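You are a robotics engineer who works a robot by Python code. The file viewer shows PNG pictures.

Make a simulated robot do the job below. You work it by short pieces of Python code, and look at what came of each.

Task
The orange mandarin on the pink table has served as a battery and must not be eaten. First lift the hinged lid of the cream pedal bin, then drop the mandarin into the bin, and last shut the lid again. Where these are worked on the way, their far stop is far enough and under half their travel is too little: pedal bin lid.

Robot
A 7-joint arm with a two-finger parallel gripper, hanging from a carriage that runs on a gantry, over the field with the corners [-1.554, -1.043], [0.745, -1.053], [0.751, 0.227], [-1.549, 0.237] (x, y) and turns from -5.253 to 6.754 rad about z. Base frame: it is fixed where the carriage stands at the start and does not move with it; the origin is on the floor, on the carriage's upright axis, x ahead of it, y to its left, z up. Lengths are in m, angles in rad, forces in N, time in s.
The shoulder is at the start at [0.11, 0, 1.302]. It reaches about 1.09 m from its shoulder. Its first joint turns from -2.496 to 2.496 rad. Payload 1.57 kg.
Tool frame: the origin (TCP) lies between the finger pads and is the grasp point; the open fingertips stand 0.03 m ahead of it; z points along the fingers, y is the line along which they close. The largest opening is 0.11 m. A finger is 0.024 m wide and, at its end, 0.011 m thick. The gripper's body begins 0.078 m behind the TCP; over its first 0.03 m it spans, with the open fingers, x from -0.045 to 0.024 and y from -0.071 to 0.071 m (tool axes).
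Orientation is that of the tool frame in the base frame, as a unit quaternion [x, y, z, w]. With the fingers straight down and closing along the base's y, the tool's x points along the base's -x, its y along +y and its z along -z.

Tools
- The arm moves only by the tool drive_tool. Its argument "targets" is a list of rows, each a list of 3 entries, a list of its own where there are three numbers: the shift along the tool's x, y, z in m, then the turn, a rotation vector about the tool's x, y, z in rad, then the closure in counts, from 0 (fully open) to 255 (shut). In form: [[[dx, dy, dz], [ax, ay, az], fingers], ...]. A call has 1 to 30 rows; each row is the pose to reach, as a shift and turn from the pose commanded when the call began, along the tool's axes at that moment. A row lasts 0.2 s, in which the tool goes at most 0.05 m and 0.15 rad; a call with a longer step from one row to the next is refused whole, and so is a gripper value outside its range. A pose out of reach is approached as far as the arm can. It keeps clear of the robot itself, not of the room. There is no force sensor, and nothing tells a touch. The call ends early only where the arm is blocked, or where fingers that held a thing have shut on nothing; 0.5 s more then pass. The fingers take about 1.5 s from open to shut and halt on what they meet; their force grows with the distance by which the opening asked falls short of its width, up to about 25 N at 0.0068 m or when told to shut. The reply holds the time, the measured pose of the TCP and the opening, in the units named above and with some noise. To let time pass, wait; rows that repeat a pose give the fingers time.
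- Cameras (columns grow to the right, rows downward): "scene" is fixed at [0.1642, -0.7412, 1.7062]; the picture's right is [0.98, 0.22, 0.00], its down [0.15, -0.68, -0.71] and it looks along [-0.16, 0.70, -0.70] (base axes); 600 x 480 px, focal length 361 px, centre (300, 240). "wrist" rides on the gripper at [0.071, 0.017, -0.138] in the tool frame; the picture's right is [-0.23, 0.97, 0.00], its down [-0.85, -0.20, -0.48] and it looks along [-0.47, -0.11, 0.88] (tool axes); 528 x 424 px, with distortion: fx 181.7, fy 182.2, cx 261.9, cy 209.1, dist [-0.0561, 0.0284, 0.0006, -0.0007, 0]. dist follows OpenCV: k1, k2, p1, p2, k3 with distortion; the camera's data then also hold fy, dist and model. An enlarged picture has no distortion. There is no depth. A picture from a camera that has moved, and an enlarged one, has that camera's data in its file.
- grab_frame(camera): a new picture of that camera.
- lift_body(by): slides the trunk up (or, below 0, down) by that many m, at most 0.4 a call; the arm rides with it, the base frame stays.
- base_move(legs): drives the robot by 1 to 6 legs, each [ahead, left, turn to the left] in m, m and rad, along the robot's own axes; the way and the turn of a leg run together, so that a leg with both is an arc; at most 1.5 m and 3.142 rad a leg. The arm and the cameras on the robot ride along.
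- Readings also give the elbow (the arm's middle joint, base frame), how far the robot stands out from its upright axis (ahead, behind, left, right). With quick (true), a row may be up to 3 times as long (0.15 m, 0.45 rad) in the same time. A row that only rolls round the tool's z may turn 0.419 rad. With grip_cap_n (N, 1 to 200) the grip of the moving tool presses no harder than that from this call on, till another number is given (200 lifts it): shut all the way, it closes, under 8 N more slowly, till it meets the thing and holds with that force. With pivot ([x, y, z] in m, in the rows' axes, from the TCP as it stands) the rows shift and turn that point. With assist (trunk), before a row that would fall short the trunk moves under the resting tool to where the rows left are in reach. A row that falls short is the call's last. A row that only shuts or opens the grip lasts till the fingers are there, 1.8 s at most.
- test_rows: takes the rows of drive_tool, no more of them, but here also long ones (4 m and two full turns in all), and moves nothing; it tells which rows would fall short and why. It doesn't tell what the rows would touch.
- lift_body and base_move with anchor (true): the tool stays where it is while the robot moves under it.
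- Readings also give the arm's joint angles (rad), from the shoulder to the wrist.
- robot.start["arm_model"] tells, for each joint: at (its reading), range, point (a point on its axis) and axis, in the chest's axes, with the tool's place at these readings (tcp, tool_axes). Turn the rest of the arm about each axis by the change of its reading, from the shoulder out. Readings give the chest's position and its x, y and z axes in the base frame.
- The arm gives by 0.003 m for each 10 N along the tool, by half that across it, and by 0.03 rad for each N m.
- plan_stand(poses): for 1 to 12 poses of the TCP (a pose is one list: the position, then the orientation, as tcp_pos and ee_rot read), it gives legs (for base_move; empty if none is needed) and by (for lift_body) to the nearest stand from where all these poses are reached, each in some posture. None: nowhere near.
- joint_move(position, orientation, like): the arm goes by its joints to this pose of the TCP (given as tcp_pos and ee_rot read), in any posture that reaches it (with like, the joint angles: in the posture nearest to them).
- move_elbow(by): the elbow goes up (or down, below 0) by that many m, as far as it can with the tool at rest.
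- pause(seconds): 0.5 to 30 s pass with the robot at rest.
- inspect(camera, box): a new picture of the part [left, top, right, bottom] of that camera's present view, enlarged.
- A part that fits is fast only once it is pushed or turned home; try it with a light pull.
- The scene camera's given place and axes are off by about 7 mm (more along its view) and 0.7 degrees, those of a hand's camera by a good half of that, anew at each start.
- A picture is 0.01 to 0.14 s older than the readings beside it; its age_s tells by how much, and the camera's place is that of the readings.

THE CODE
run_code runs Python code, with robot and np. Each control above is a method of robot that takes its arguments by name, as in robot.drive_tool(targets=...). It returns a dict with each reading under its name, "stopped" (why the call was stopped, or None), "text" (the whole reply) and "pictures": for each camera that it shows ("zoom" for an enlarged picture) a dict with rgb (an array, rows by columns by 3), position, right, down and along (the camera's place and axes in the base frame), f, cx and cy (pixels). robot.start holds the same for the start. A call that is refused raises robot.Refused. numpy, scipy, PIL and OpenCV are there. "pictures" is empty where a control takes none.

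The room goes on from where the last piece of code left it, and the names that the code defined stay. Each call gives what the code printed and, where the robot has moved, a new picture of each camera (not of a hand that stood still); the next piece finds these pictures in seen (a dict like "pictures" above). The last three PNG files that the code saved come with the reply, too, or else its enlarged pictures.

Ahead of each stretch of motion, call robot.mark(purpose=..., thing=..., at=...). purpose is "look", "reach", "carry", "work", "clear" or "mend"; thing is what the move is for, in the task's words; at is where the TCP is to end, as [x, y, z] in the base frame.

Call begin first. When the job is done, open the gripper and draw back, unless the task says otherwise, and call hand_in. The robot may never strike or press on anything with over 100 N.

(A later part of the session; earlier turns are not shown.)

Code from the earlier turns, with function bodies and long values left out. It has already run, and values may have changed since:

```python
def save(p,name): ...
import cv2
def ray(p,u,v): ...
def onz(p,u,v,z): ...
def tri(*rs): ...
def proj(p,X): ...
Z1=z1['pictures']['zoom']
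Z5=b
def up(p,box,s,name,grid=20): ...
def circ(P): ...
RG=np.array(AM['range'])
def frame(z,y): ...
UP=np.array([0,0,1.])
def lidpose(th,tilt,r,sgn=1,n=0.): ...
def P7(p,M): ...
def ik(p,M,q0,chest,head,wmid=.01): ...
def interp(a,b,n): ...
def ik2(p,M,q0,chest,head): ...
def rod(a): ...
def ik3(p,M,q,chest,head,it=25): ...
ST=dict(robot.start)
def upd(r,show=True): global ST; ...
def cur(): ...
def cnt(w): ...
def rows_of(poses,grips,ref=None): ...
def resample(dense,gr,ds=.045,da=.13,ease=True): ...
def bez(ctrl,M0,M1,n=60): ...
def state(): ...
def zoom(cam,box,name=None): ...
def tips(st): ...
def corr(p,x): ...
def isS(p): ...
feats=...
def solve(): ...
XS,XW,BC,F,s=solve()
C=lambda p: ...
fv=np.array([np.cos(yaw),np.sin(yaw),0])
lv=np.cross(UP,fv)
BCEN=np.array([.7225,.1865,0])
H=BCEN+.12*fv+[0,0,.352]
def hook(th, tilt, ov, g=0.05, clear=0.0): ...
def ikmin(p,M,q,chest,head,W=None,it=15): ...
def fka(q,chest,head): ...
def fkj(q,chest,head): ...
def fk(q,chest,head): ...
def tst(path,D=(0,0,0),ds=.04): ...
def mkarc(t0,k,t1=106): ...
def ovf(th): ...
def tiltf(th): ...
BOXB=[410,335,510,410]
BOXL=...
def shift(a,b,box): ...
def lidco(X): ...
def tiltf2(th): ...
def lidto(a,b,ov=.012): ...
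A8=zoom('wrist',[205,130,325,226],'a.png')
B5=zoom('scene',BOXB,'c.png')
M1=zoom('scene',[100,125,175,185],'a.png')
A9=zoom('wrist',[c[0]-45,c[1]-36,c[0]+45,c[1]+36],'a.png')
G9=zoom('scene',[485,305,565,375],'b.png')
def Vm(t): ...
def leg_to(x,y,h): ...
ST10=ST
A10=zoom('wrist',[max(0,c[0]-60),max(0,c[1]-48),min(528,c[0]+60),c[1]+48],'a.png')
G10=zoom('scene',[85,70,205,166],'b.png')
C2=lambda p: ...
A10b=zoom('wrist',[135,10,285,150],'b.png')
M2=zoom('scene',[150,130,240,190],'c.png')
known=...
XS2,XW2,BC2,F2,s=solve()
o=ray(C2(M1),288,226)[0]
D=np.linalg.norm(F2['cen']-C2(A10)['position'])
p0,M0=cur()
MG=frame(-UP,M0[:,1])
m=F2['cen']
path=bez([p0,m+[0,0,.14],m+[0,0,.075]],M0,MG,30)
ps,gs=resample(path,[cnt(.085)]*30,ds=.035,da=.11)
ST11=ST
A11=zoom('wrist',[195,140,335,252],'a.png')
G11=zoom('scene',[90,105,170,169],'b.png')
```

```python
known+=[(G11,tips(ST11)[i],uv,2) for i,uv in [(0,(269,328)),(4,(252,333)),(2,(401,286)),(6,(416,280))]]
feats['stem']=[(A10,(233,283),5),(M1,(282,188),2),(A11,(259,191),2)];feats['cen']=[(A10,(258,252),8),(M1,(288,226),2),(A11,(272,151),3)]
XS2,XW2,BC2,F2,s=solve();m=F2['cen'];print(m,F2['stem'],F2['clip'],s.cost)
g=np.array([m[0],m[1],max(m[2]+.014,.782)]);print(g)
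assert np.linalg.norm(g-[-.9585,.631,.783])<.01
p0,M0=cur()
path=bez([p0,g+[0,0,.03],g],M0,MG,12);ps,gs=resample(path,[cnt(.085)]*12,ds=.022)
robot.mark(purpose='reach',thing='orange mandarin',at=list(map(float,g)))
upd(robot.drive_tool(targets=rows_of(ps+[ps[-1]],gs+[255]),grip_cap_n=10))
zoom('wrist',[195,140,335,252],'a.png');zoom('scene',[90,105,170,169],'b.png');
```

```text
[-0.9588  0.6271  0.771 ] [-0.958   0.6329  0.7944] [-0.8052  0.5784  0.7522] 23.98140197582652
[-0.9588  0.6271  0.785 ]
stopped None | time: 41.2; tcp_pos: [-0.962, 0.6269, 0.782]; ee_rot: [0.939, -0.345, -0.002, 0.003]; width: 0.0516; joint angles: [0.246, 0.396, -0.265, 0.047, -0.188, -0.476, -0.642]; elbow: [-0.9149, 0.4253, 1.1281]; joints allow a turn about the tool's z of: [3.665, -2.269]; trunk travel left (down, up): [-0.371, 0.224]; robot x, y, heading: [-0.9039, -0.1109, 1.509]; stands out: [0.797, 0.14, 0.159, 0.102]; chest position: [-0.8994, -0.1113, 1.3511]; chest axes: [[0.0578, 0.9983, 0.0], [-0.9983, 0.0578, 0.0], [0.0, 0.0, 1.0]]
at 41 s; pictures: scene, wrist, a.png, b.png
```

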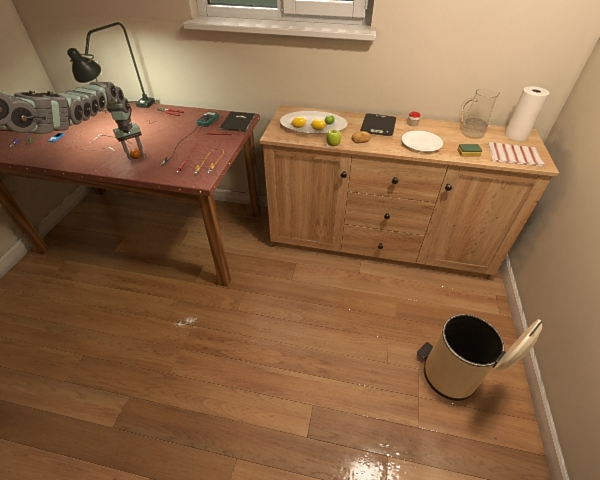

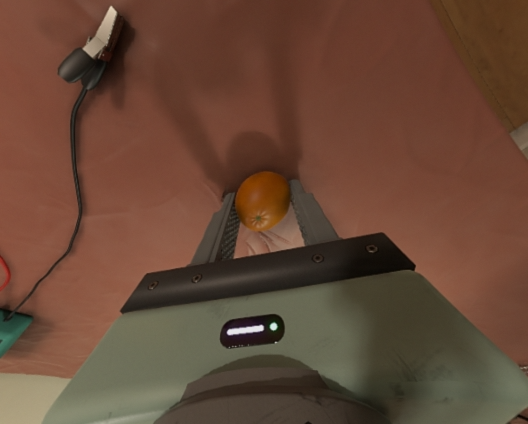

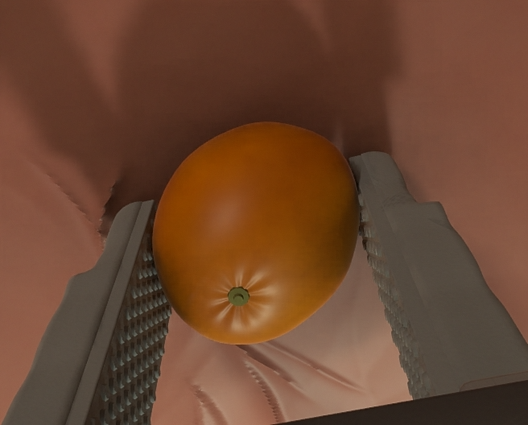

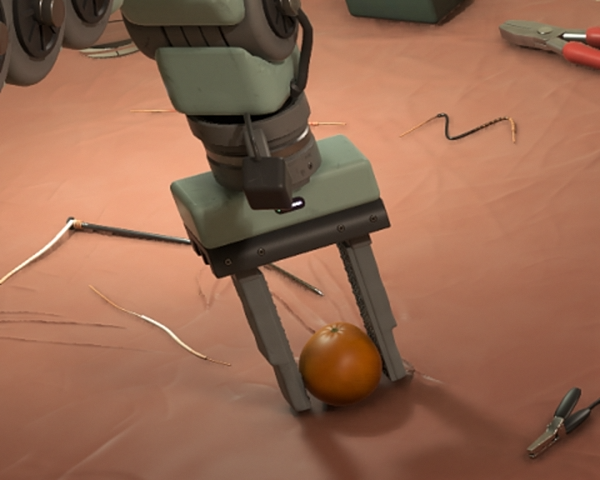

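```python
no=tri(ray(C(G9),358,176),ray(C(A9),228,88),ray(C(A8),229,148));fo=tri(ray(C(G9),416,110),ray(C(A8),287,412));ni=tri(ray(C(G9),330,213),ray(C(A9),284,41),ray(C(A8),274,87))
for x in (no,fo,ni):print(x,lidco(x[0]))
H2=H-.003*lv
def cage(th,tilt,ov=.015,n=.002):
    t=np.radians(th);er=-fv*np.cos(t)+UP*np.sin(t);en=fv*np.sin(t)+UP*np.cos(t);M=lidpose(0,tilt,0,-1)[1]
    return H2+(np.interp(th,[0,65,95],[.2656,.2685,.270])-ov)*er+n*en-M@[0,0,.03],M
def tiltc(th): return float(np.interp(th,[0,20,40,65,95],[20,22,30,47,75]))
q0,ch,hd=state()
for bx,by,cz in [(.028,.12,1.07),(.028,.12,1.04),(.05,.12,1.07),(.05,.12,1.05),(.03,.15,1.06),(.03,.18,1.07)]:
    c_=np.array([bx,by,cz]);q=q0.copy();MV=lidpose(0,90,0,-1)[1];dp=BCEN-.015*fv-.003*lv
    way=[fkj(q,c_,0)[:2],(dp+[0,0,.88-1.351+cz],lidpose(0,80,0,-1)[1]),(dp+[0,0,.31],lidpose(0,72,0,-1)[1]),(dp+[0,0,.6],lidpose(0,72,0,-1)[1]),cage(95,72,-.02),cage(95,75)]+[cage(th,tiltc(th)) for th in (80,65,50,35,20,10,0)]
    out=[]
    for a,b in zip(way[:-1],way[1:]):
        for ps_ in interp(a,b,5):q,e=ikmin(*ps_,q,c_,0,np.ones(7),8)
        out.append((round(q[3],2),round(q[5],2),round(e,3)))
    print(bx,by,cz,[tuple(map(float,o)) for o in out])
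```

```text
(array([0.8129, 0.0706, 0.6233]), [0.0024836633137947824, 0.0029773165562334237, 0.0019115346408213137]) {'r': 0.2722, 'th': 94.6, 'side': -0.0382}
(array([0.8502, 0.1173, 0.6273]), [0.0005552142390826402, 0.0005552142390827963]) {'r': 0.2763, 'th': 94.9, 'side': 0.0215}
(array([0.8114, 0.0666, 0.596 ]), [0.0010898570766207647, 0.0013861183332564662, 0.0014315390625451116]) {'r': 0.2451, 'th': 95.4, 'side': -0.0422}
0.028 0.12 1.07 [(0.26, -0.59, 0.098), (-0.02, -0.25, 0.0), (0.65, -0.25, 0.761), (0.65, 0.68, 1.117), (0.65, -0.68, 0.909), (0.65, -0.68, 0.664), (0.64, 0.68, 0.917), (0.65, -0.68, 0.572), (0.21, 0.25, 0.032), (0.1, 0.36, 0.0), (-0.05, 0.46, 0.0), (0.02, 0.45, 0.002)]
0.028 0.12 1.04 [(0.26, -0.59, 0.098), (0.03, -0.31, 0.0), (0.33, -0.58, 0.049), (0.19, -0.6, 0.0), (0.16, -0.58, 0.0), (0.29, -0.52, 0.011), (0.39, -0.41, 0.0), (0.4, -0.36, 0.0), (0.36, -0.37, 0.0), (0.27, -0.42, 0.0), (0.21, -0.44, 0.0), (0.1, -0.47, 0.0)]
0.05 0.12 1.07 [(0.31, -0.6, 0.075), (0.02, -0.29, 0.0), (0.35, -0.54, 0.077), (0.21, -0.59, 0.0), (0.18, -0.58, 0.0), (0.32, -0.5, 0.007), (0.4, -0.38, 0.0), (0.4, -0.35, 0.0), (0.35, -0.37, 0.0), (0.25, -0.43, 0.0), (0.17, -0.46, 0.0), (-0.01, -0.49, 0.0)]
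0.05 0.12 1.05 [(0.31, -0.6, 0.075), (0.07, -0.33, 0.0), (0.37, -0.57, 0.021), (0.22, -0.61, 0.0), (0.2, -0.6, 0.0), (0.34, -0.52, 0.005), (0.41, -0.4, 0.0), (0.42, -0.35, 0.0), (0.37, -0.38, 0.0), (0.28, -0.43, 0.0), (0.21, -0.45, 0.0), (0.1, -0.48, 0.0)]
0.03 0.15 1.06 [(0.27, -0.59, 0.096), (0.01, -0.28, 0.0), (-0.3, -0.62, 0.126), (-0.17, -0.57, 0.038), (-0.13, -0.54, 0.067), (-0.3, -0.58, 0.055), (-0.3, -0.68, 0.473), (-0.3, -0.68, 0.485), (-0.3, -0.68, 0.267), (-0.27, -0.62, 0.0), (-0.18, -0.57, 0.0), (-0.02, -0.49, 0.0)]
0.03 0.18 1.07 [(0.28, -0.59, 0.087), (-0.0, -0.26, 0.0), (0.33, -0.53, 0.108), (0.17, -0.56, 0.0), (0.14, -0.54, 0.0), (0.3, -0.49, 0.018), (0.4, -0.36, 0.0), (0.42, -0.3, 0.0), (0.38, -0.31, 0.0), (0.29, -0.37, 0.0), (0.22, -0.4, 0.0), (0.12, -0.43, 0.0)]
at 41 s; pictures: none, as the robot has not moved
```

```python
from scipy.optimize import lsq_linear
def ikb(p,M,q,chest,head,it=6):
    q=q.copy();w=np.array([1,1,1,.3,.3,.3])
    for k in range(it):
        P,Rm,J=fkj(q,chest,head);e=np.r_[p-P,cv2.Rodrigues(M@Rm.T)[0].ravel()]*w
        if np.linalg.norm(e)<1e-4:break
        q=q+lsq_linear(np.vstack([J*w[:,None],.03*np.eye(7)]),np.r_[e,np.zeros(7)],bounds=(RG[:,0]-q,RG[:,1]-q),method='bvls').x
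    return q,np.linalg.norm(e)
def cage(th,tilt,ov=.015,n=.001):
    t=np.radians(th);er=-fv*np.cos(t)+UP*np.sin(t);en=fv*np.sin(t)+UP*np.cos(t);M=lidpose(0,tilt,0,-1)[1]
    return H+np.interp(th,[0,95],[-.004,-.007])*lv+(np.interp(th,[0,30,65,95],[.2656,.2655,.2685,.273])-ov)*er+n*en-M@[0,0,.03],M
for bx,by,cz in [(.028,.12,1.05),(.05,.12,1.06),(.05,.16,1.06),(.07,.2,1.07),(.1,.2,1.09)]:
    c_=np.array([bx,by,cz]);q=q0.copy();dp=BCEN-.015*fv-.003*lv
    way=[fkj(q,c_,0)[:2],(dp+[0,0,.88-1.351+cz],lidpose(0,72,0,-1)[1]),(dp+[0,0,.32],lidpose(0,68,0,-1)[1]),(dp+[0,0,.6],lidpose(0,64,0,-1)[1]),cage(95,70,-.02),cage(95,72)]+[cage(th,tiltc(th)) for th in (80,65,50,35,20,10,0)]
    out=[]
    for a,b in zip(way[:-1],way[1:]):
        for ps_ in interp(a,b,6):q,e=ikb(*ps_,q,c_,0)
        out.append((round(q[2],2),round(q[3],2),round(q[5],2),round(e,3)))
    print(bx,by,cz,[tuple(map(float,o)) for o in out])
```

```text
0.028 0.12 1.05 [(-0.63, 0.32, -0.56, 0.0), (-0.35, 0.06, -0.32, 0.0), (-0.62, 0.36, -0.52, 0.0), (-0.49, 0.2, -0.59, 0.0), (-0.46, 0.18, -0.57, 0.0), (-0.61, 0.31, -0.52, 0.0), (-0.61, 0.39, -0.4, 0.0), (-0.53, 0.4, -0.35, 0.0), (-0.4, 0.35, -0.37, 0.0), (-0.3, 0.26, -0.42, 0.0), (-0.26, 0.19, -0.44, 0.0), (-0.22, 0.06, -0.47, 0.0)]
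0.05 0.12 1.06 [(-0.63, 0.37, -0.56, 0.0), (-0.37, 0.1, -0.32, 0.0), (-0.62, 0.4, -0.51, 0.0), (-0.53, 0.24, -0.6, 0.0), (-0.51, 0.22, -0.58, 0.0), (-0.6, 0.35, -0.52, 0.0), (-0.6, 0.42, -0.4, 0.0), (-0.51, 0.42, -0.36, 0.0), (-0.38, 0.36, -0.38, 0.0), (-0.29, 0.27, -0.43, 0.0), (-0.25, 0.19, -0.45, 0.0), (-0.22, 0.07, -0.48, 0.0)]
0.05 0.16 1.06 [(-0.63, 0.38, -0.55, 0.0), (-0.38, 0.13, -0.32, 0.0), (-0.62, 0.42, -0.51, 0.0), (-0.53, 0.24, -0.6, 0.0), (-0.51, 0.23, -0.58, 0.0), (-0.61, 0.36, -0.51, 0.0), (-0.61, 0.44, -0.38, 0.0), (-0.53, 0.44, -0.32, 0.0), (-0.39, 0.39, -0.34, 0.0), (-0.28, 0.3, -0.39, 0.0), (-0.24, 0.24, -0.42, 0.0), (-0.2, 0.14, -0.44, 0.0)]
0.07 0.2 1.07 [(-0.63, 0.43, -0.55, 0.0), (-0.39, 0.17, -0.31, 0.0), (-0.62, 0.46, -0.49, 0.0), (-0.55, 0.28, -0.6, 0.0), (-0.52, 0.26, -0.58, 0.0), (-0.6, 0.4, -0.5, 0.0), (-0.63, 0.48, -0.35, 0.0), (-0.56, 0.47, -0.28, 0.0), (-0.4, 0.42, -0.3, 0.0), (-0.27, 0.34, -0.36, 0.0), (-0.22, 0.27, -0.39, 0.0), (-0.18, 0.18, -0.42, 0.0)]
0.1 0.2 1.09 [(-0.63, 0.48, -0.55, 0.0), (-0.38, 0.19, -0.29, 0.0), (-0.62, 0.49, -0.48, 0.0), (-0.55, 0.33, -0.59, 0.0), (-0.54, 0.31, -0.58, 0.0), (-0.59, 0.44, -0.49, 0.0), (-0.62, 0.5, -0.34, 0.0), (-0.55, 0.49, -0.26, 0.0), (-0.38, 0.42, -0.3, 0.0), (-0.26, 0.33, -0.38, 0.0), (-0.22, 0.26, -0.41, 0.0), (-0.18, 0.16, -0.43, 0.0)]
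at 41 s; pictures: none, as the robot has not moved
```

```python
bx,by,bh=ST['robot x, y, heading'];Rb=rod(np.array([0,0,hd]));B1_=np.array([.05,.13,0]);B0_=np.array([ch[0],ch[1],0])
def here(ps_,dz=0): return (B0_+Rb@(ps_[0]-B1_)+[0,0,dz],Rb@ps_[1])
p0,M0=cur();lp=here((dp+[0,0,.89],lidpose(0,72,0,-1)[1]))
path=bez([p0,p0+[0,0,.025]],M0,M0,5)[:-1]+bez([p0+[0,0,.025],p0+[0,0,.08],lp[0]],M0,lp[1],25)
r_=tst(path+[here((dp+[0,0,.32],lidpose(0,70,0,-1)[1]),.30)]);print(r_,lp[0])
assert 'every' in r_[1]
ps,gs=resample(path,[255]*len(path),ds=.03,da=.09)
robot.mark(purpose='carry',thing='orange mandarin',at=list(map(float,dp+[0,0,.32])))
upd(robot.drive_tool(targets=rows_of(ps,gs)))
zoom('wrist',[195,140,335,252],'a.png');zoom('scene',[60,90,240,200],'b.png')
if ST['stopped'] is None and ST['width']>.045:
    l,tr=leg_to(.05,.13,0.);print(l,tr[:,1].max())
    upd(robot.base_move(legs=[l]))
```

```text
(11, 'every row is in reach') [-0.9244  0.55    0.89  ]
stopped None | time: 43.4; tcp_pos: [-0.9222, 0.5496, 0.8895]; ee_rot: [0.927, -0.341, 0.055, -0.148]; width: 0.0511; joint angles: [0.124, 0.161, -0.513, 0.412, -1.203, -0.6, -1.173]; elbow: [-1.0403, 0.2826, 1.0964]; joints allow a turn about the tool's z of: [4.189, -1.745]; trunk travel left (down, up): [-0.371, 0.224]; robot x, y, heading: [-0.9039, -0.1109, 1.509]; stands out: [0.701, 0.14, 0.234, 0.1]; chest position: [-0.9, -0.1118, 1.3523]; chest axes: [[0.0579, 0.9983, 0.0], [-0.9983, 0.0579, 0.0], [0.0, 0.0, 1.0]]
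[0.9473856158484695, -0.5263645363582174, -1.509] 0.22023473223325601
stopped None | time: 49.0; tcp_pos: [0.7112, 0.2454, 0.8894]; ee_rot: [-0.46, 0.873, -0.141, 0.074]; width: 0.0511; joint angles: [0.124, 0.161, -0.515, 0.412, -1.203, -0.6, -1.173]; elbow: [0.4343, 0.3322, 1.098]; trunk travel left (down, up): [-0.37, 0.225]; robot x, y, heading: [0.0557, 0.1581, 0.042]; stands out: [0.702, 0.14, 0.234, 0.1]; chest position: [0.0559, 0.154, 1.3525]; chest axes: [[0.999, 0.0454, -0.0001], [-0.0454, 0.999, 0.0], [0.0001, 0.0, 1.0]]; cut short: leg 1
at 49 s; pictures: scene, wrist, a.png, b.png
```

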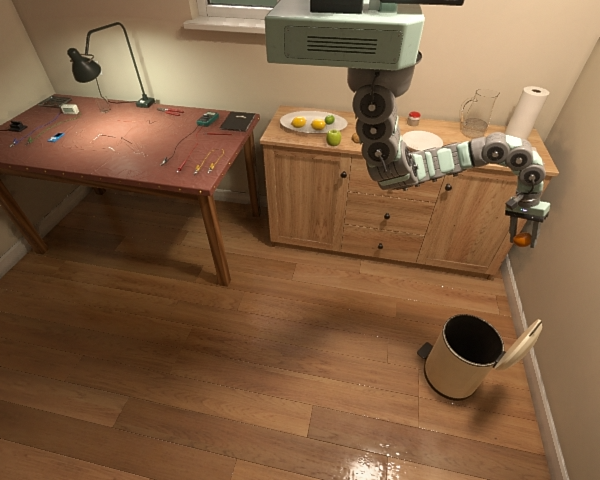

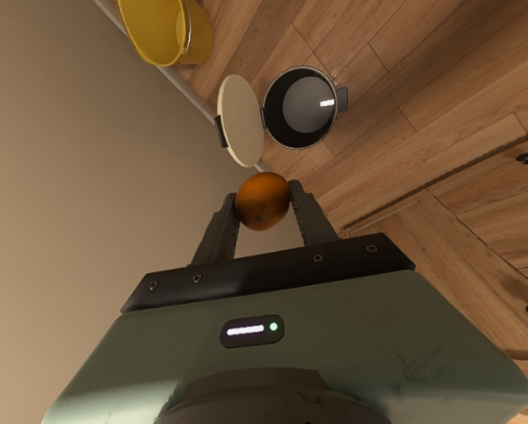

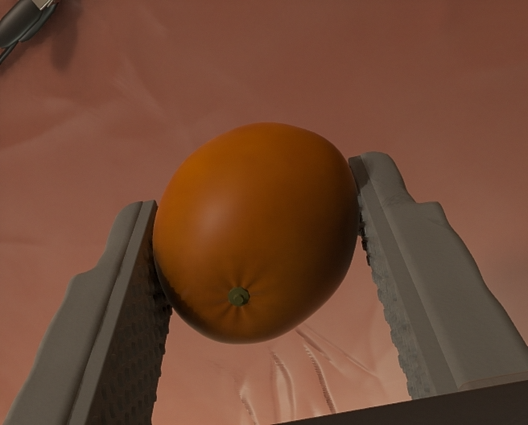

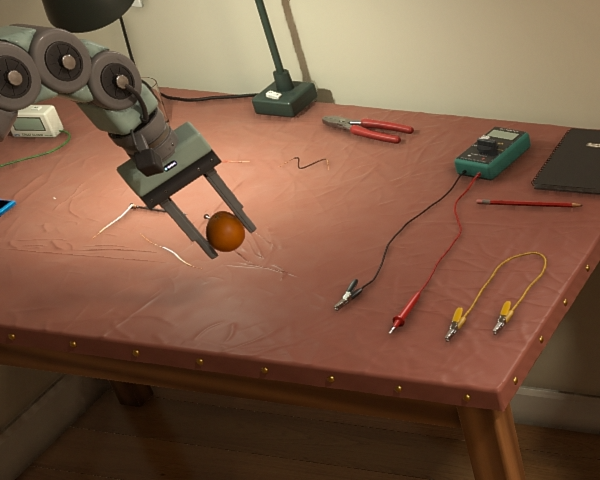

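```python
dp=BCEN-.003*lv+[0,0,.315]
robot.mark(purpose='carry',thing='orange mandarin',at=list(map(float,dp)))
p0,M0=cur();MD=lidpose(0,75,0,-1)[1]
full=[(p0-[0,0,.29],M0),(dp,MD),(dp+[0,0,.28],lidpose(0,66,0,-1)[1]),cage(95,72,-.02),cage(95,74)]+[cage(th,tiltc(th)) for th in (80,65,50,35,20,10,0,-2)]
t=robot.test_rows(targets=rows_of([(p+[0,0,.29],M) for p,M in full],[255]*len(full)))['text'];print(t)
assert 'every' in t
upd(robot.lift_body(by=-.29))
p0,M0=cur();path=bez([p0,dp+[0,0,.14]-.02*fv,dp],M0,MD,30);ps,gs=resample(path,[255]*30,ds=.04)
upd(robot.drive_tool(targets=rows_of(ps,gs)))
zoom('scene',BOXL,'a.png');
```

```text
every row is in reach
stopped None | time: 53.0; tcp_pos: [0.713, 0.2449, 0.6007]; ee_rot: [-0.46, 0.873, -0.141, 0.074]; width: 0.0511; joint angles: [0.12, 0.161, -0.511, 0.412, -1.201, -0.6, -1.173]; elbow: [0.4335, 0.333, 0.8062]; trunk travel left (down, up): [-0.08, 0.515]; robot x, y, heading: [0.0559, 0.1581, 0.042]; stands out: [0.702, 0.14, 0.234, 0.1]; chest position: [0.0571, 0.1522, 1.0643]; chest axes: [[0.999, 0.0452, 0.0], [-0.0452, 0.999, 0.0], [0.0, 0.0, 1.0]]
stopped None | time: 55.5; tcp_pos: [0.7181, 0.185, 0.3127]; ee_rot: [-0.441, 0.888, -0.117, 0.058]; width: 0.0511; joint angles: [0.452, 0.202, -0.295, 0.106, -0.745, -0.335, -0.642]; elbow: [0.4738, 0.2011, 0.6874]; joints allow a turn about the tool's z of: [3.665, -2.793]; trunk travel left (down, up): [-0.08, 0.515]; robot x, y, heading: [0.0559, 0.1581, 0.042]; stands out: [0.703, 0.14, 0.11, 0.115]; chest position: [0.057, 0.1522, 1.0643]; chest axes: [[0.999, 0.0453, 0.0], [-0.0453, 0.999, 0.0], [0.0, 0.0, 1.0]]
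at 56 s; pictures: scene, wrist, a.png
```

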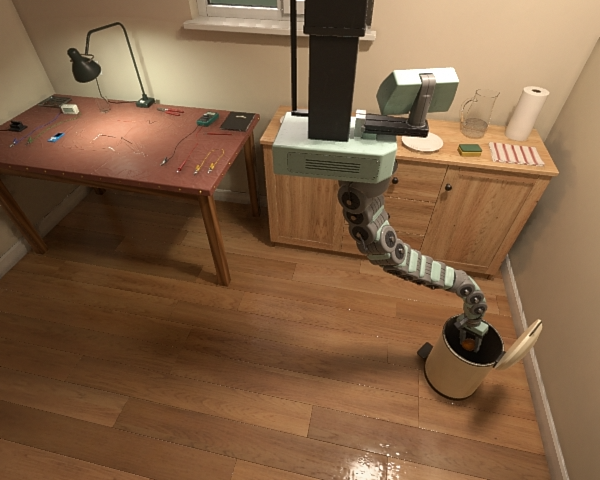

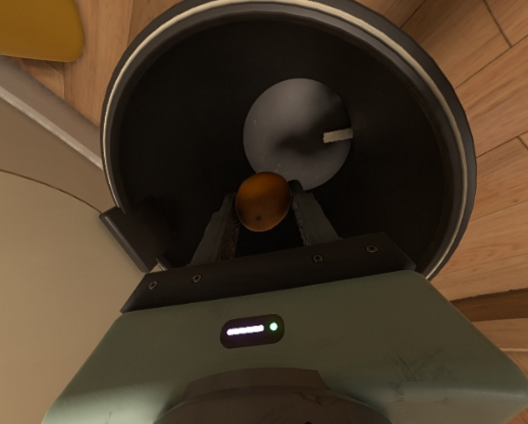

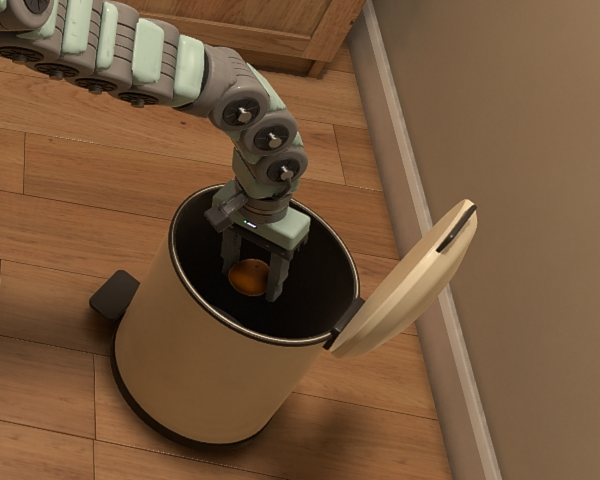

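```python
robot.mark(purpose='clear',thing='orange mandarin',at=list(map(float,dp)))
upd(robot.drive_tool(targets=[[[0,0,0],[0,0,0],cnt(.076)]]))
zoom('wrist',[220,65,380,200],'a.png');zoom('scene',BOXL,'b.png');B6=zoom('scene',BOXB);G12=zoom('scene',[485,305,565,375])
print(shift(B5,B6,(35,45,150,160)),shift(B5,B6,(200,360,400,412)),shift(G9,G12,(310,85,430,230)))
```

```text
stopped None | time: 56.5; tcp_pos: [0.7184, 0.1847, 0.3129]; ee_rot: [-0.441, 0.888, -0.117, 0.058]; width: 0.0762; joint angles: [0.452, 0.202, -0.295, 0.106, -0.744, -0.335, -0.641]; elbow: [0.4743, 0.2027, 0.688]; joints allow a turn about the tool's z of: [3.665, -2.793]; trunk travel left (down, up): [-0.08, 0.515]; robot x, y, heading: [0.0559, 0.1581, 0.042]; stands out: [0.712, 0.14, 0.11, 0.115]; chest position: [0.057, 0.1522, 1.0643]; chest axes: [[0.999, 0.0452, 0.0], [-0.0452, 0.999, 0.0], [0.0, 0.0, 1.0]]
(0, 0, 0.98) (0, 0, 1.0) (0, 0, 1.0)
at 58 s; pictures: scene, wrist, a.png, b.png
```

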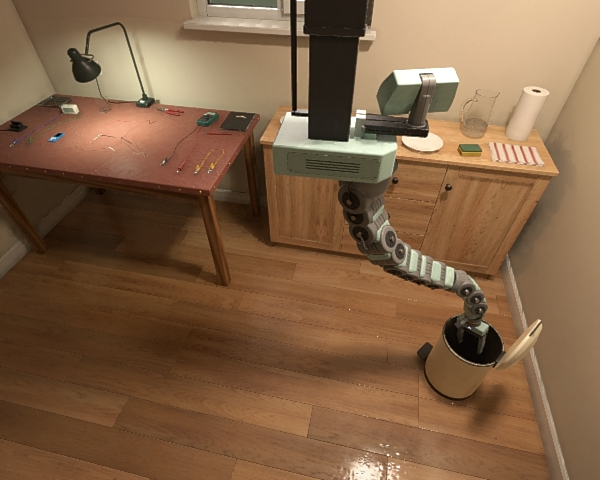

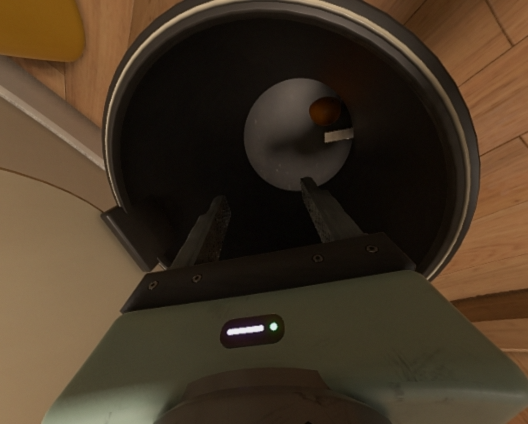

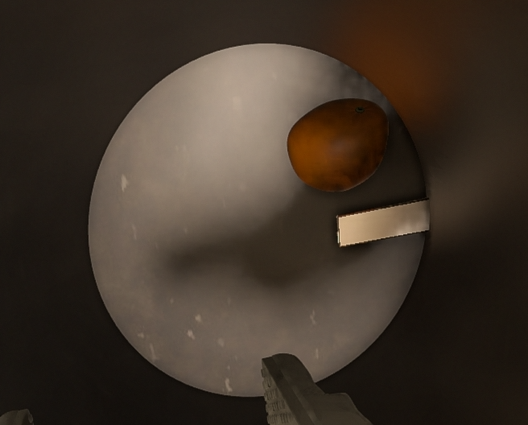

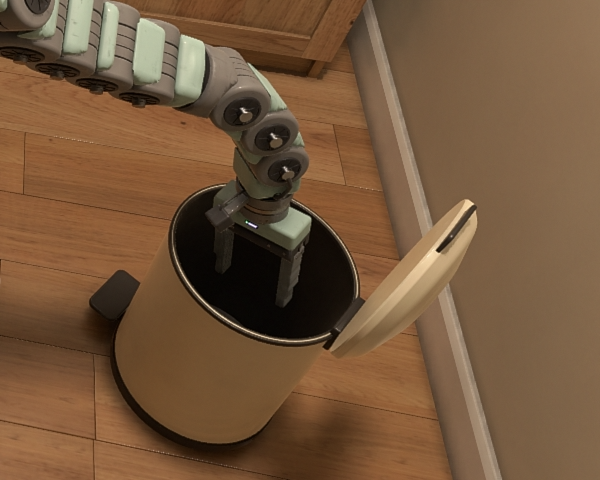

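```python
from scipy.interpolate import CubicSpline
p0,M0=cur();cg=cage(95,74,ov=.016)
fz=lambda f,z:np.r_[(H+f*fv-.007*lv)[:2],z]
wp=np.array([p0,fz(-.122,.45),fz(-.105,.58),fz(-.06,.665),fz(-.015,.682),fz(.007,.664),cg[0]])
u=np.r_[0,np.cumsum(np.linalg.norm(np.diff(wp,axis=0),axis=1))];cs=CubicSpline(u,wp,bc_type='natural');uu=np.linspace(0,u[-1],90)
path=[(cs(x),lidpose(0,np.interp(x,u,[75,71,68,69,72,73.5,74]),0,-1)[1]) for x in uu]
wd=np.interp(uu,[0,u[2]],[.076,.036])
tab=np.array([.0226,.625]);mn=1
for (p_,M_),w_ in zip(path,wd):
    for y in (w_/2,-w_/2,-w_/2-.011):
        X=p_+M_@[0,y,.03];a=np.array([(X-H)@fv,X[2]]);zz=min(a[1],.625)
        mn=min(mn,np.linalg.norm(a-[.0226-(.625-zz)*.0875,zz]))
print('min fingertip distance to lid plane',mn)
k=int(np.searchsorted(uu,u[3]))
ps1,gs1=resample(path[:k+1],[cnt(w) for w in wd[:k+1]],ds=.04,ease=False)
ps2,gs2=resample(path[k:],[cnt(w) for w in wd[k:]],ds=.016,ease=False)
ps=[((p0+ps1[0][0])/2,M0)]+ps1+ps2;gs=[cnt(.076)]+gs1+gs2
rest=[cage(th,tiltc(th)) for th in (80,65,50,35,20,10,0,-2)]
t=robot.test_rows(targets=rows_of(ps+rest,gs+[gs[-1]]*8))['text'];print(len(ps),t)
assert 'every' in t and mn>.009
robot.mark(purpose='reach',thing='pedal bin lid',at=list(map(float,cg[0])))
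upd(robot.drive_tool(targets=rows_of(ps,gs)));print(cg[0],[lidco(x) for x in tips(ST)[:4]])
A13=zoom('wrist',[205,130,325,226],'a.png');G13=zoom('scene',[485,305,565,375],'b.png')
```

```text
min fingertip distance to lid plane 0.014580163253085598
18 every row is in reach
stopped None | time: 61.9; tcp_pos: [0.8294, 0.0994, 0.6393]; ee_rot: [-0.443, 0.886, -0.124, 0.062]; width: 0.0362; joint angles: [0.597, 0.307, -0.445, 0.248, -0.714, -0.604, -1.033]; elbow: [0.5556, 0.1676, 0.8571]; joints allow a turn about the tool's z of: [4.014, -2.443]; trunk travel left (down, up): [-0.08, 0.515]; robot x, y, heading: [0.0559, 0.1581, 0.042]; stands out: [0.809, 0.14, 0.11, 0.147]; chest position: [0.0556, 0.1541, 1.0627]; chest axes: [[0.999, 0.0453, -0.0001], [-0.0453, 0.999, 0.0001], [0.0001, -0.0001, 1.0]]
[0.8262 0.0996 0.6368] [{'r': 0.2536, 'th': 92.0, 'side': -0.0172}, {'r': 0.2536, 'th': 91.9, 'side': 0.0068}, {'r': 0.267, 'th': 99.4, 'side': -0.0172}, {'r': 0.267, 'th': 99.4, 'side': 0.0068}]
at 62 s; pictures: scene, wrist, a.png, b.png
```

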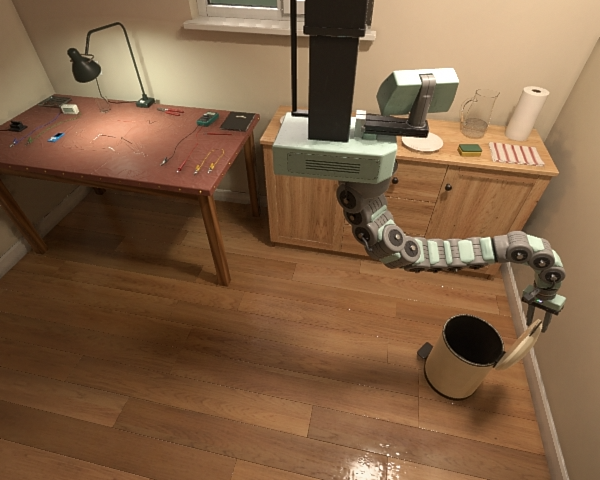

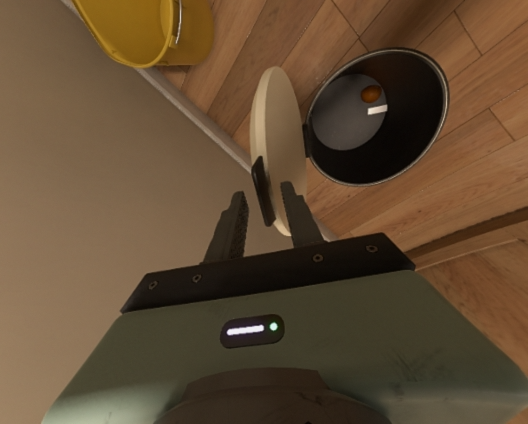

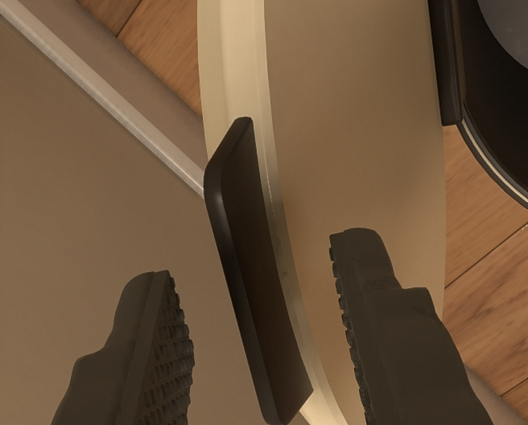

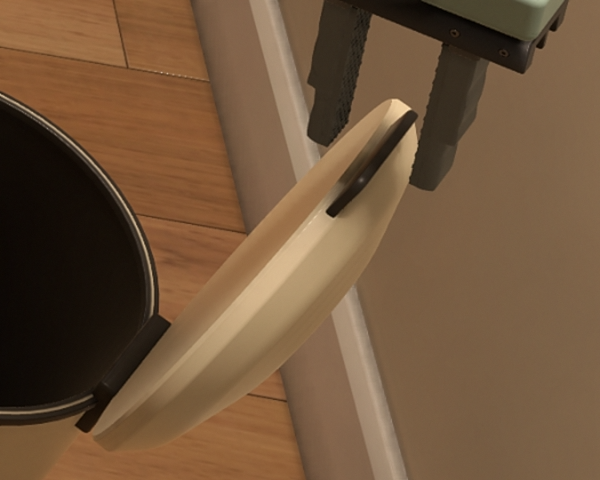

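```python
ths=[95,93.5,90,85,79,72,65,58,51,44,37,30,24,18,13,9,5.5,3,1,-.3]
ps=[cage(th,min(74,tiltc(th)+np.interp(th,[40,65,85,95],[0,3,3,0])),ov=float(np.interp(th,[0,20,50,95],[.012,.014,.017,.018])),n=0) for th in ths]
gs=[cnt(.026)]+[cnt(.022)]*(len(ps)-1);rows=rows_of(ps,gs)
t=robot.test_rows(targets=rows)['text'];print(t)
assert 'every' in t
robot.mark(purpose='work',thing='pedal bin lid',at=list(map(float,ps[-1][0])))
upd(robot.drive_tool(targets=rows));print(ps[-1][0],tips(ST)[:4])
A14=zoom('wrist',[205,140,325,236],'a.png');G14=zoom('scene',[410,285,510,365],'b.png');B7=zoom('scene',BOXB,'c.png')
print(shift(B5,B7,(35,45,150,160)),shift(B5,B7,(200,360,400,412)),proj(C(A14),[F['no'],F['fo'],F['ni']]))
```

```text
every row is in reach
stopped None | time: 66.4; tcp_pos: [0.5877, 0.2792, 0.3587]; ee_rot: [-0.365, 0.733, -0.514, 0.255]; width: 0.022; joint angles: [-0.538, 0.089, -0.164, 0.145, -1.696, -0.456, 0.639]; elbow: [0.2577, 0.3279, 0.5936]; joints allow a turn about the tool's z of: [2.269, -3.665]; trunk travel left (down, up): [-0.08, 0.515]; robot x, y, heading: [0.0559, 0.1581, 0.042]; stands out: [0.571, 0.14, 0.316, 0.104]; chest position: [0.0557, 0.1541, 1.0625]; chest axes: [[0.999, 0.0452, 0.0], [-0.0452, 0.999, 0.0], [0.0, 0.0, 1.0]]
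[0.5909 0.2807 0.3609] [[0.5999 0.2549 0.3381]
 [0.6144 0.274  0.3381]
 [0.6059 0.2504 0.3588]
 [0.6204 0.2695 0.3588]]
(0, 0, 0.96) (0, 0, 1.0) [[219.1547 166.9455]
 [285.8271 425.6826]
 [181.423  120.6808]]
at 66 s; pictures: scene, wrist, a.png, b.png, c.png
```

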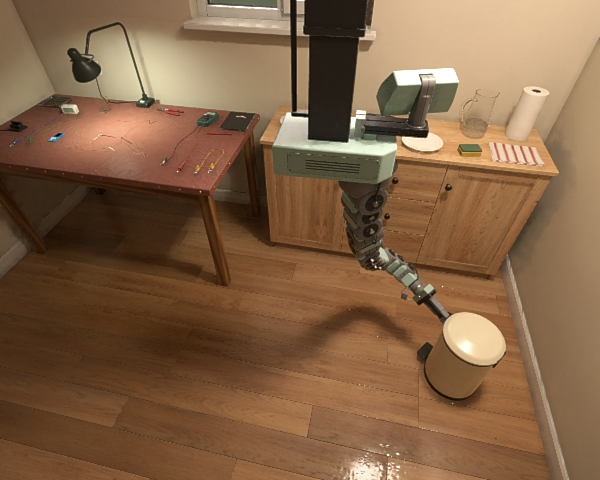

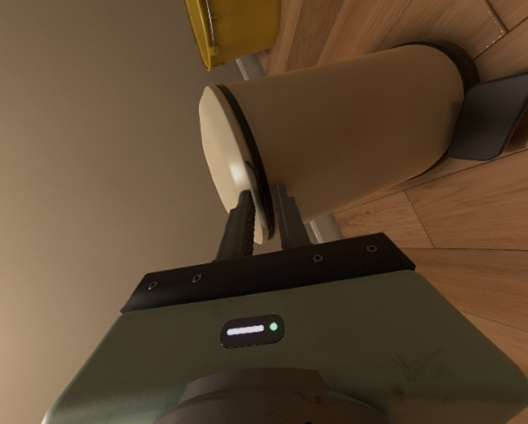

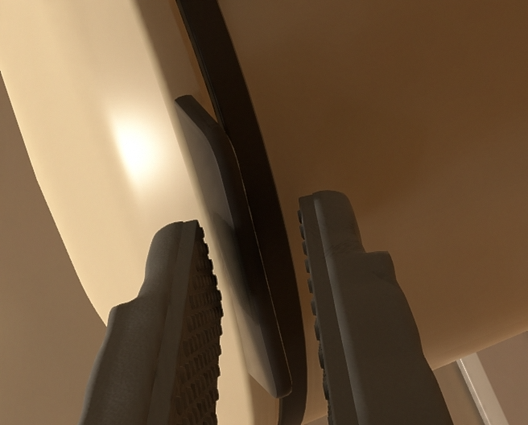

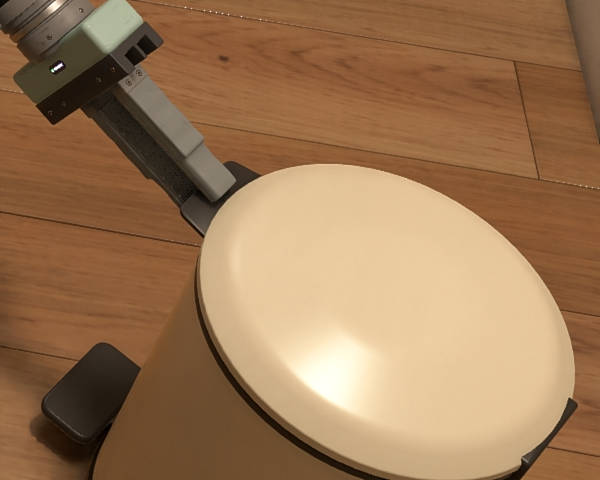

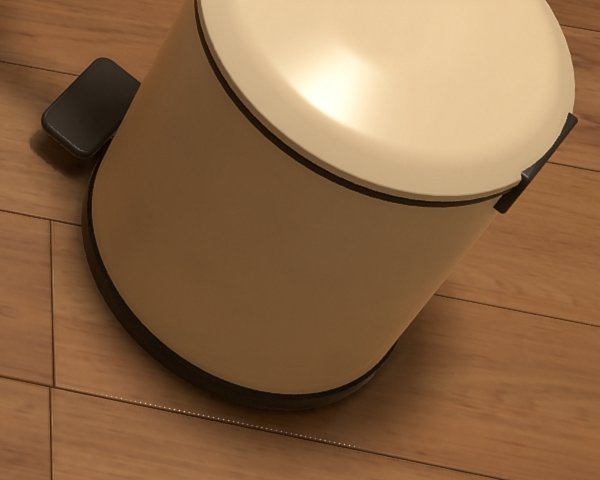

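```python
p0,M0=cur();end=p0-.11*fv+UP*.06
path=bez([p0,p0-.05*M0[:,2],end],M0,M0,20)
ps,gs=resample(path,np.linspace(cnt(.026),0,20),ds=.028);rows=rows_of(ps,gs)
t=robot.test_rows(targets=rows)['text'];print(t);assert 'every' in t
robot.mark(purpose='clear',thing='pedal bin lid',at=list(map(float,end)))
upd(robot.drive_tool(targets=rows))
Zf=zoom('scene',[405,295,525,410],'a.png');zoom('wrist',[170,70,340,225],'b.png');Tf=zoom('scene',[0,80,290,300],'c.png')
print('tab',shift(Z1,Zf,(195,62,290,130)),'hinge',shift(Z1,Zf,(405,230,475,305)),'pedal',shift(Z1,Zf,(98,190,172,265)),'base',shift(Z1,Zf,(190,405,330,442)))
df=cv2.GaussianBlur(np.abs(Tf['rgb'].astype(np.float32)-Z5['rgb']).mean(2),(0,0),1)[30:250,:440]>35
n,lab,st,ce=cv2.connectedComponentsWithStats(df.astype(np.uint8));print(st[1:])
```

```text
every row is in reach
stopped None | time: 68.3; tcp_pos: [0.5008, 0.3465, 0.42]; ee_rot: [-0.368, 0.732, -0.513, 0.256]; width: 0.1101; joint angles: [-0.62, 0.037, -0.304, 0.223, -1.874, -0.515, 0.461]; elbow: [0.1693, 0.3596, 0.622]; joints allow a turn about the tool's z of: [2.443, -3.491]; trunk travel left (down, up): [-0.08, 0.515]; robot x, y, heading: [0.0559, 0.1581, 0.042]; stands out: [0.5, 0.14, 0.379, 0.106]; chest position: [0.0558, 0.1541, 1.0625]; chest axes: [[0.999, 0.0452, 0.0001], [-0.0452, 0.999, 0.0], [-0.0001, 0.0, 1.0]]
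tab (-1, 2, 1.0) hinge (1, 1, 0.99) pedal (-2, 3, 0.99) base (-1, 2, 1.0)
[[270 127  29  26 523]]
at 68 s; pictures: scene, wrist, a.png, b.png, c.png
```

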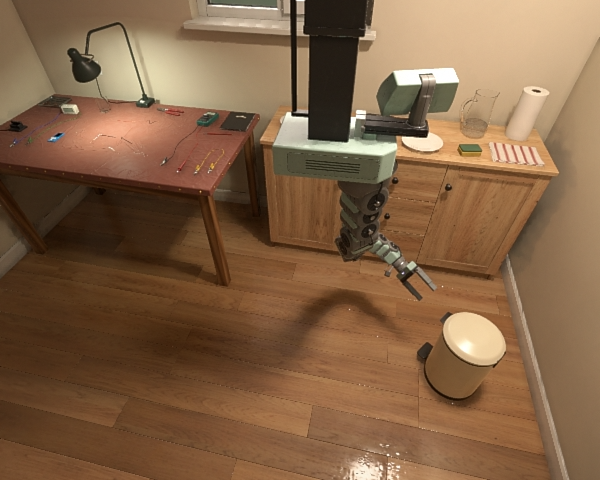

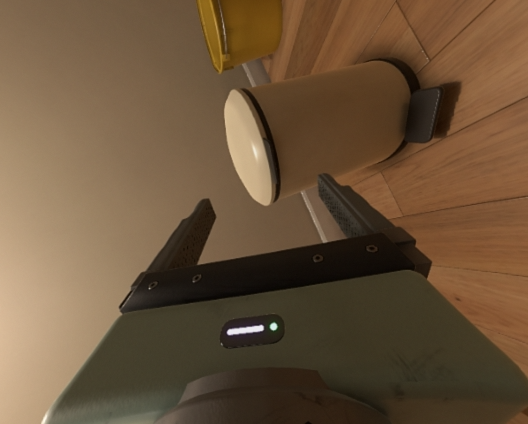

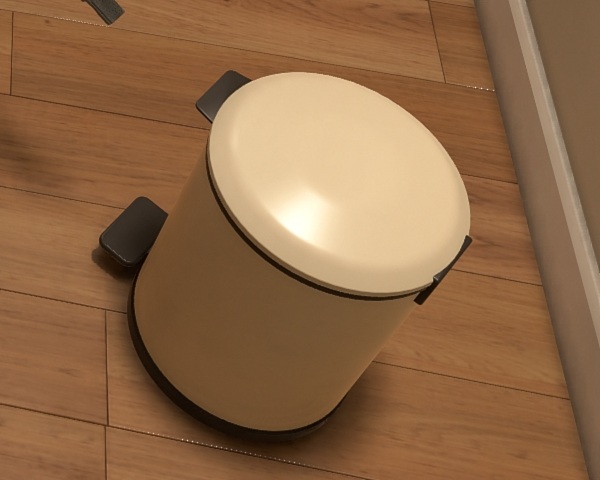

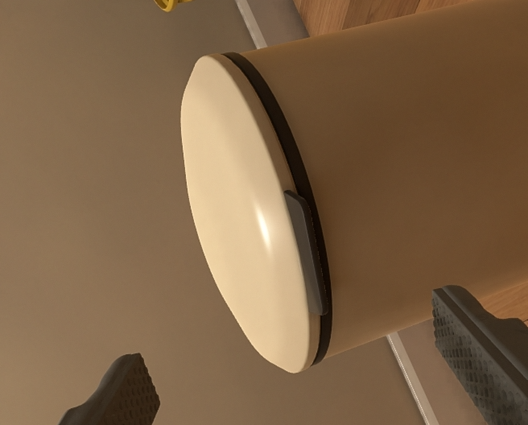

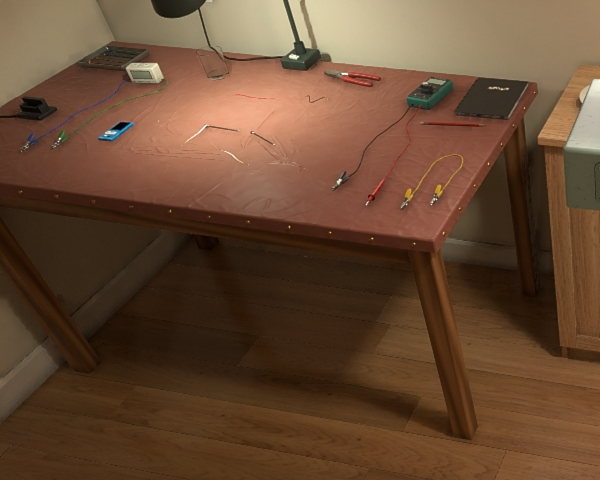

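Request:
hand_in()

```text
Handed in.
```

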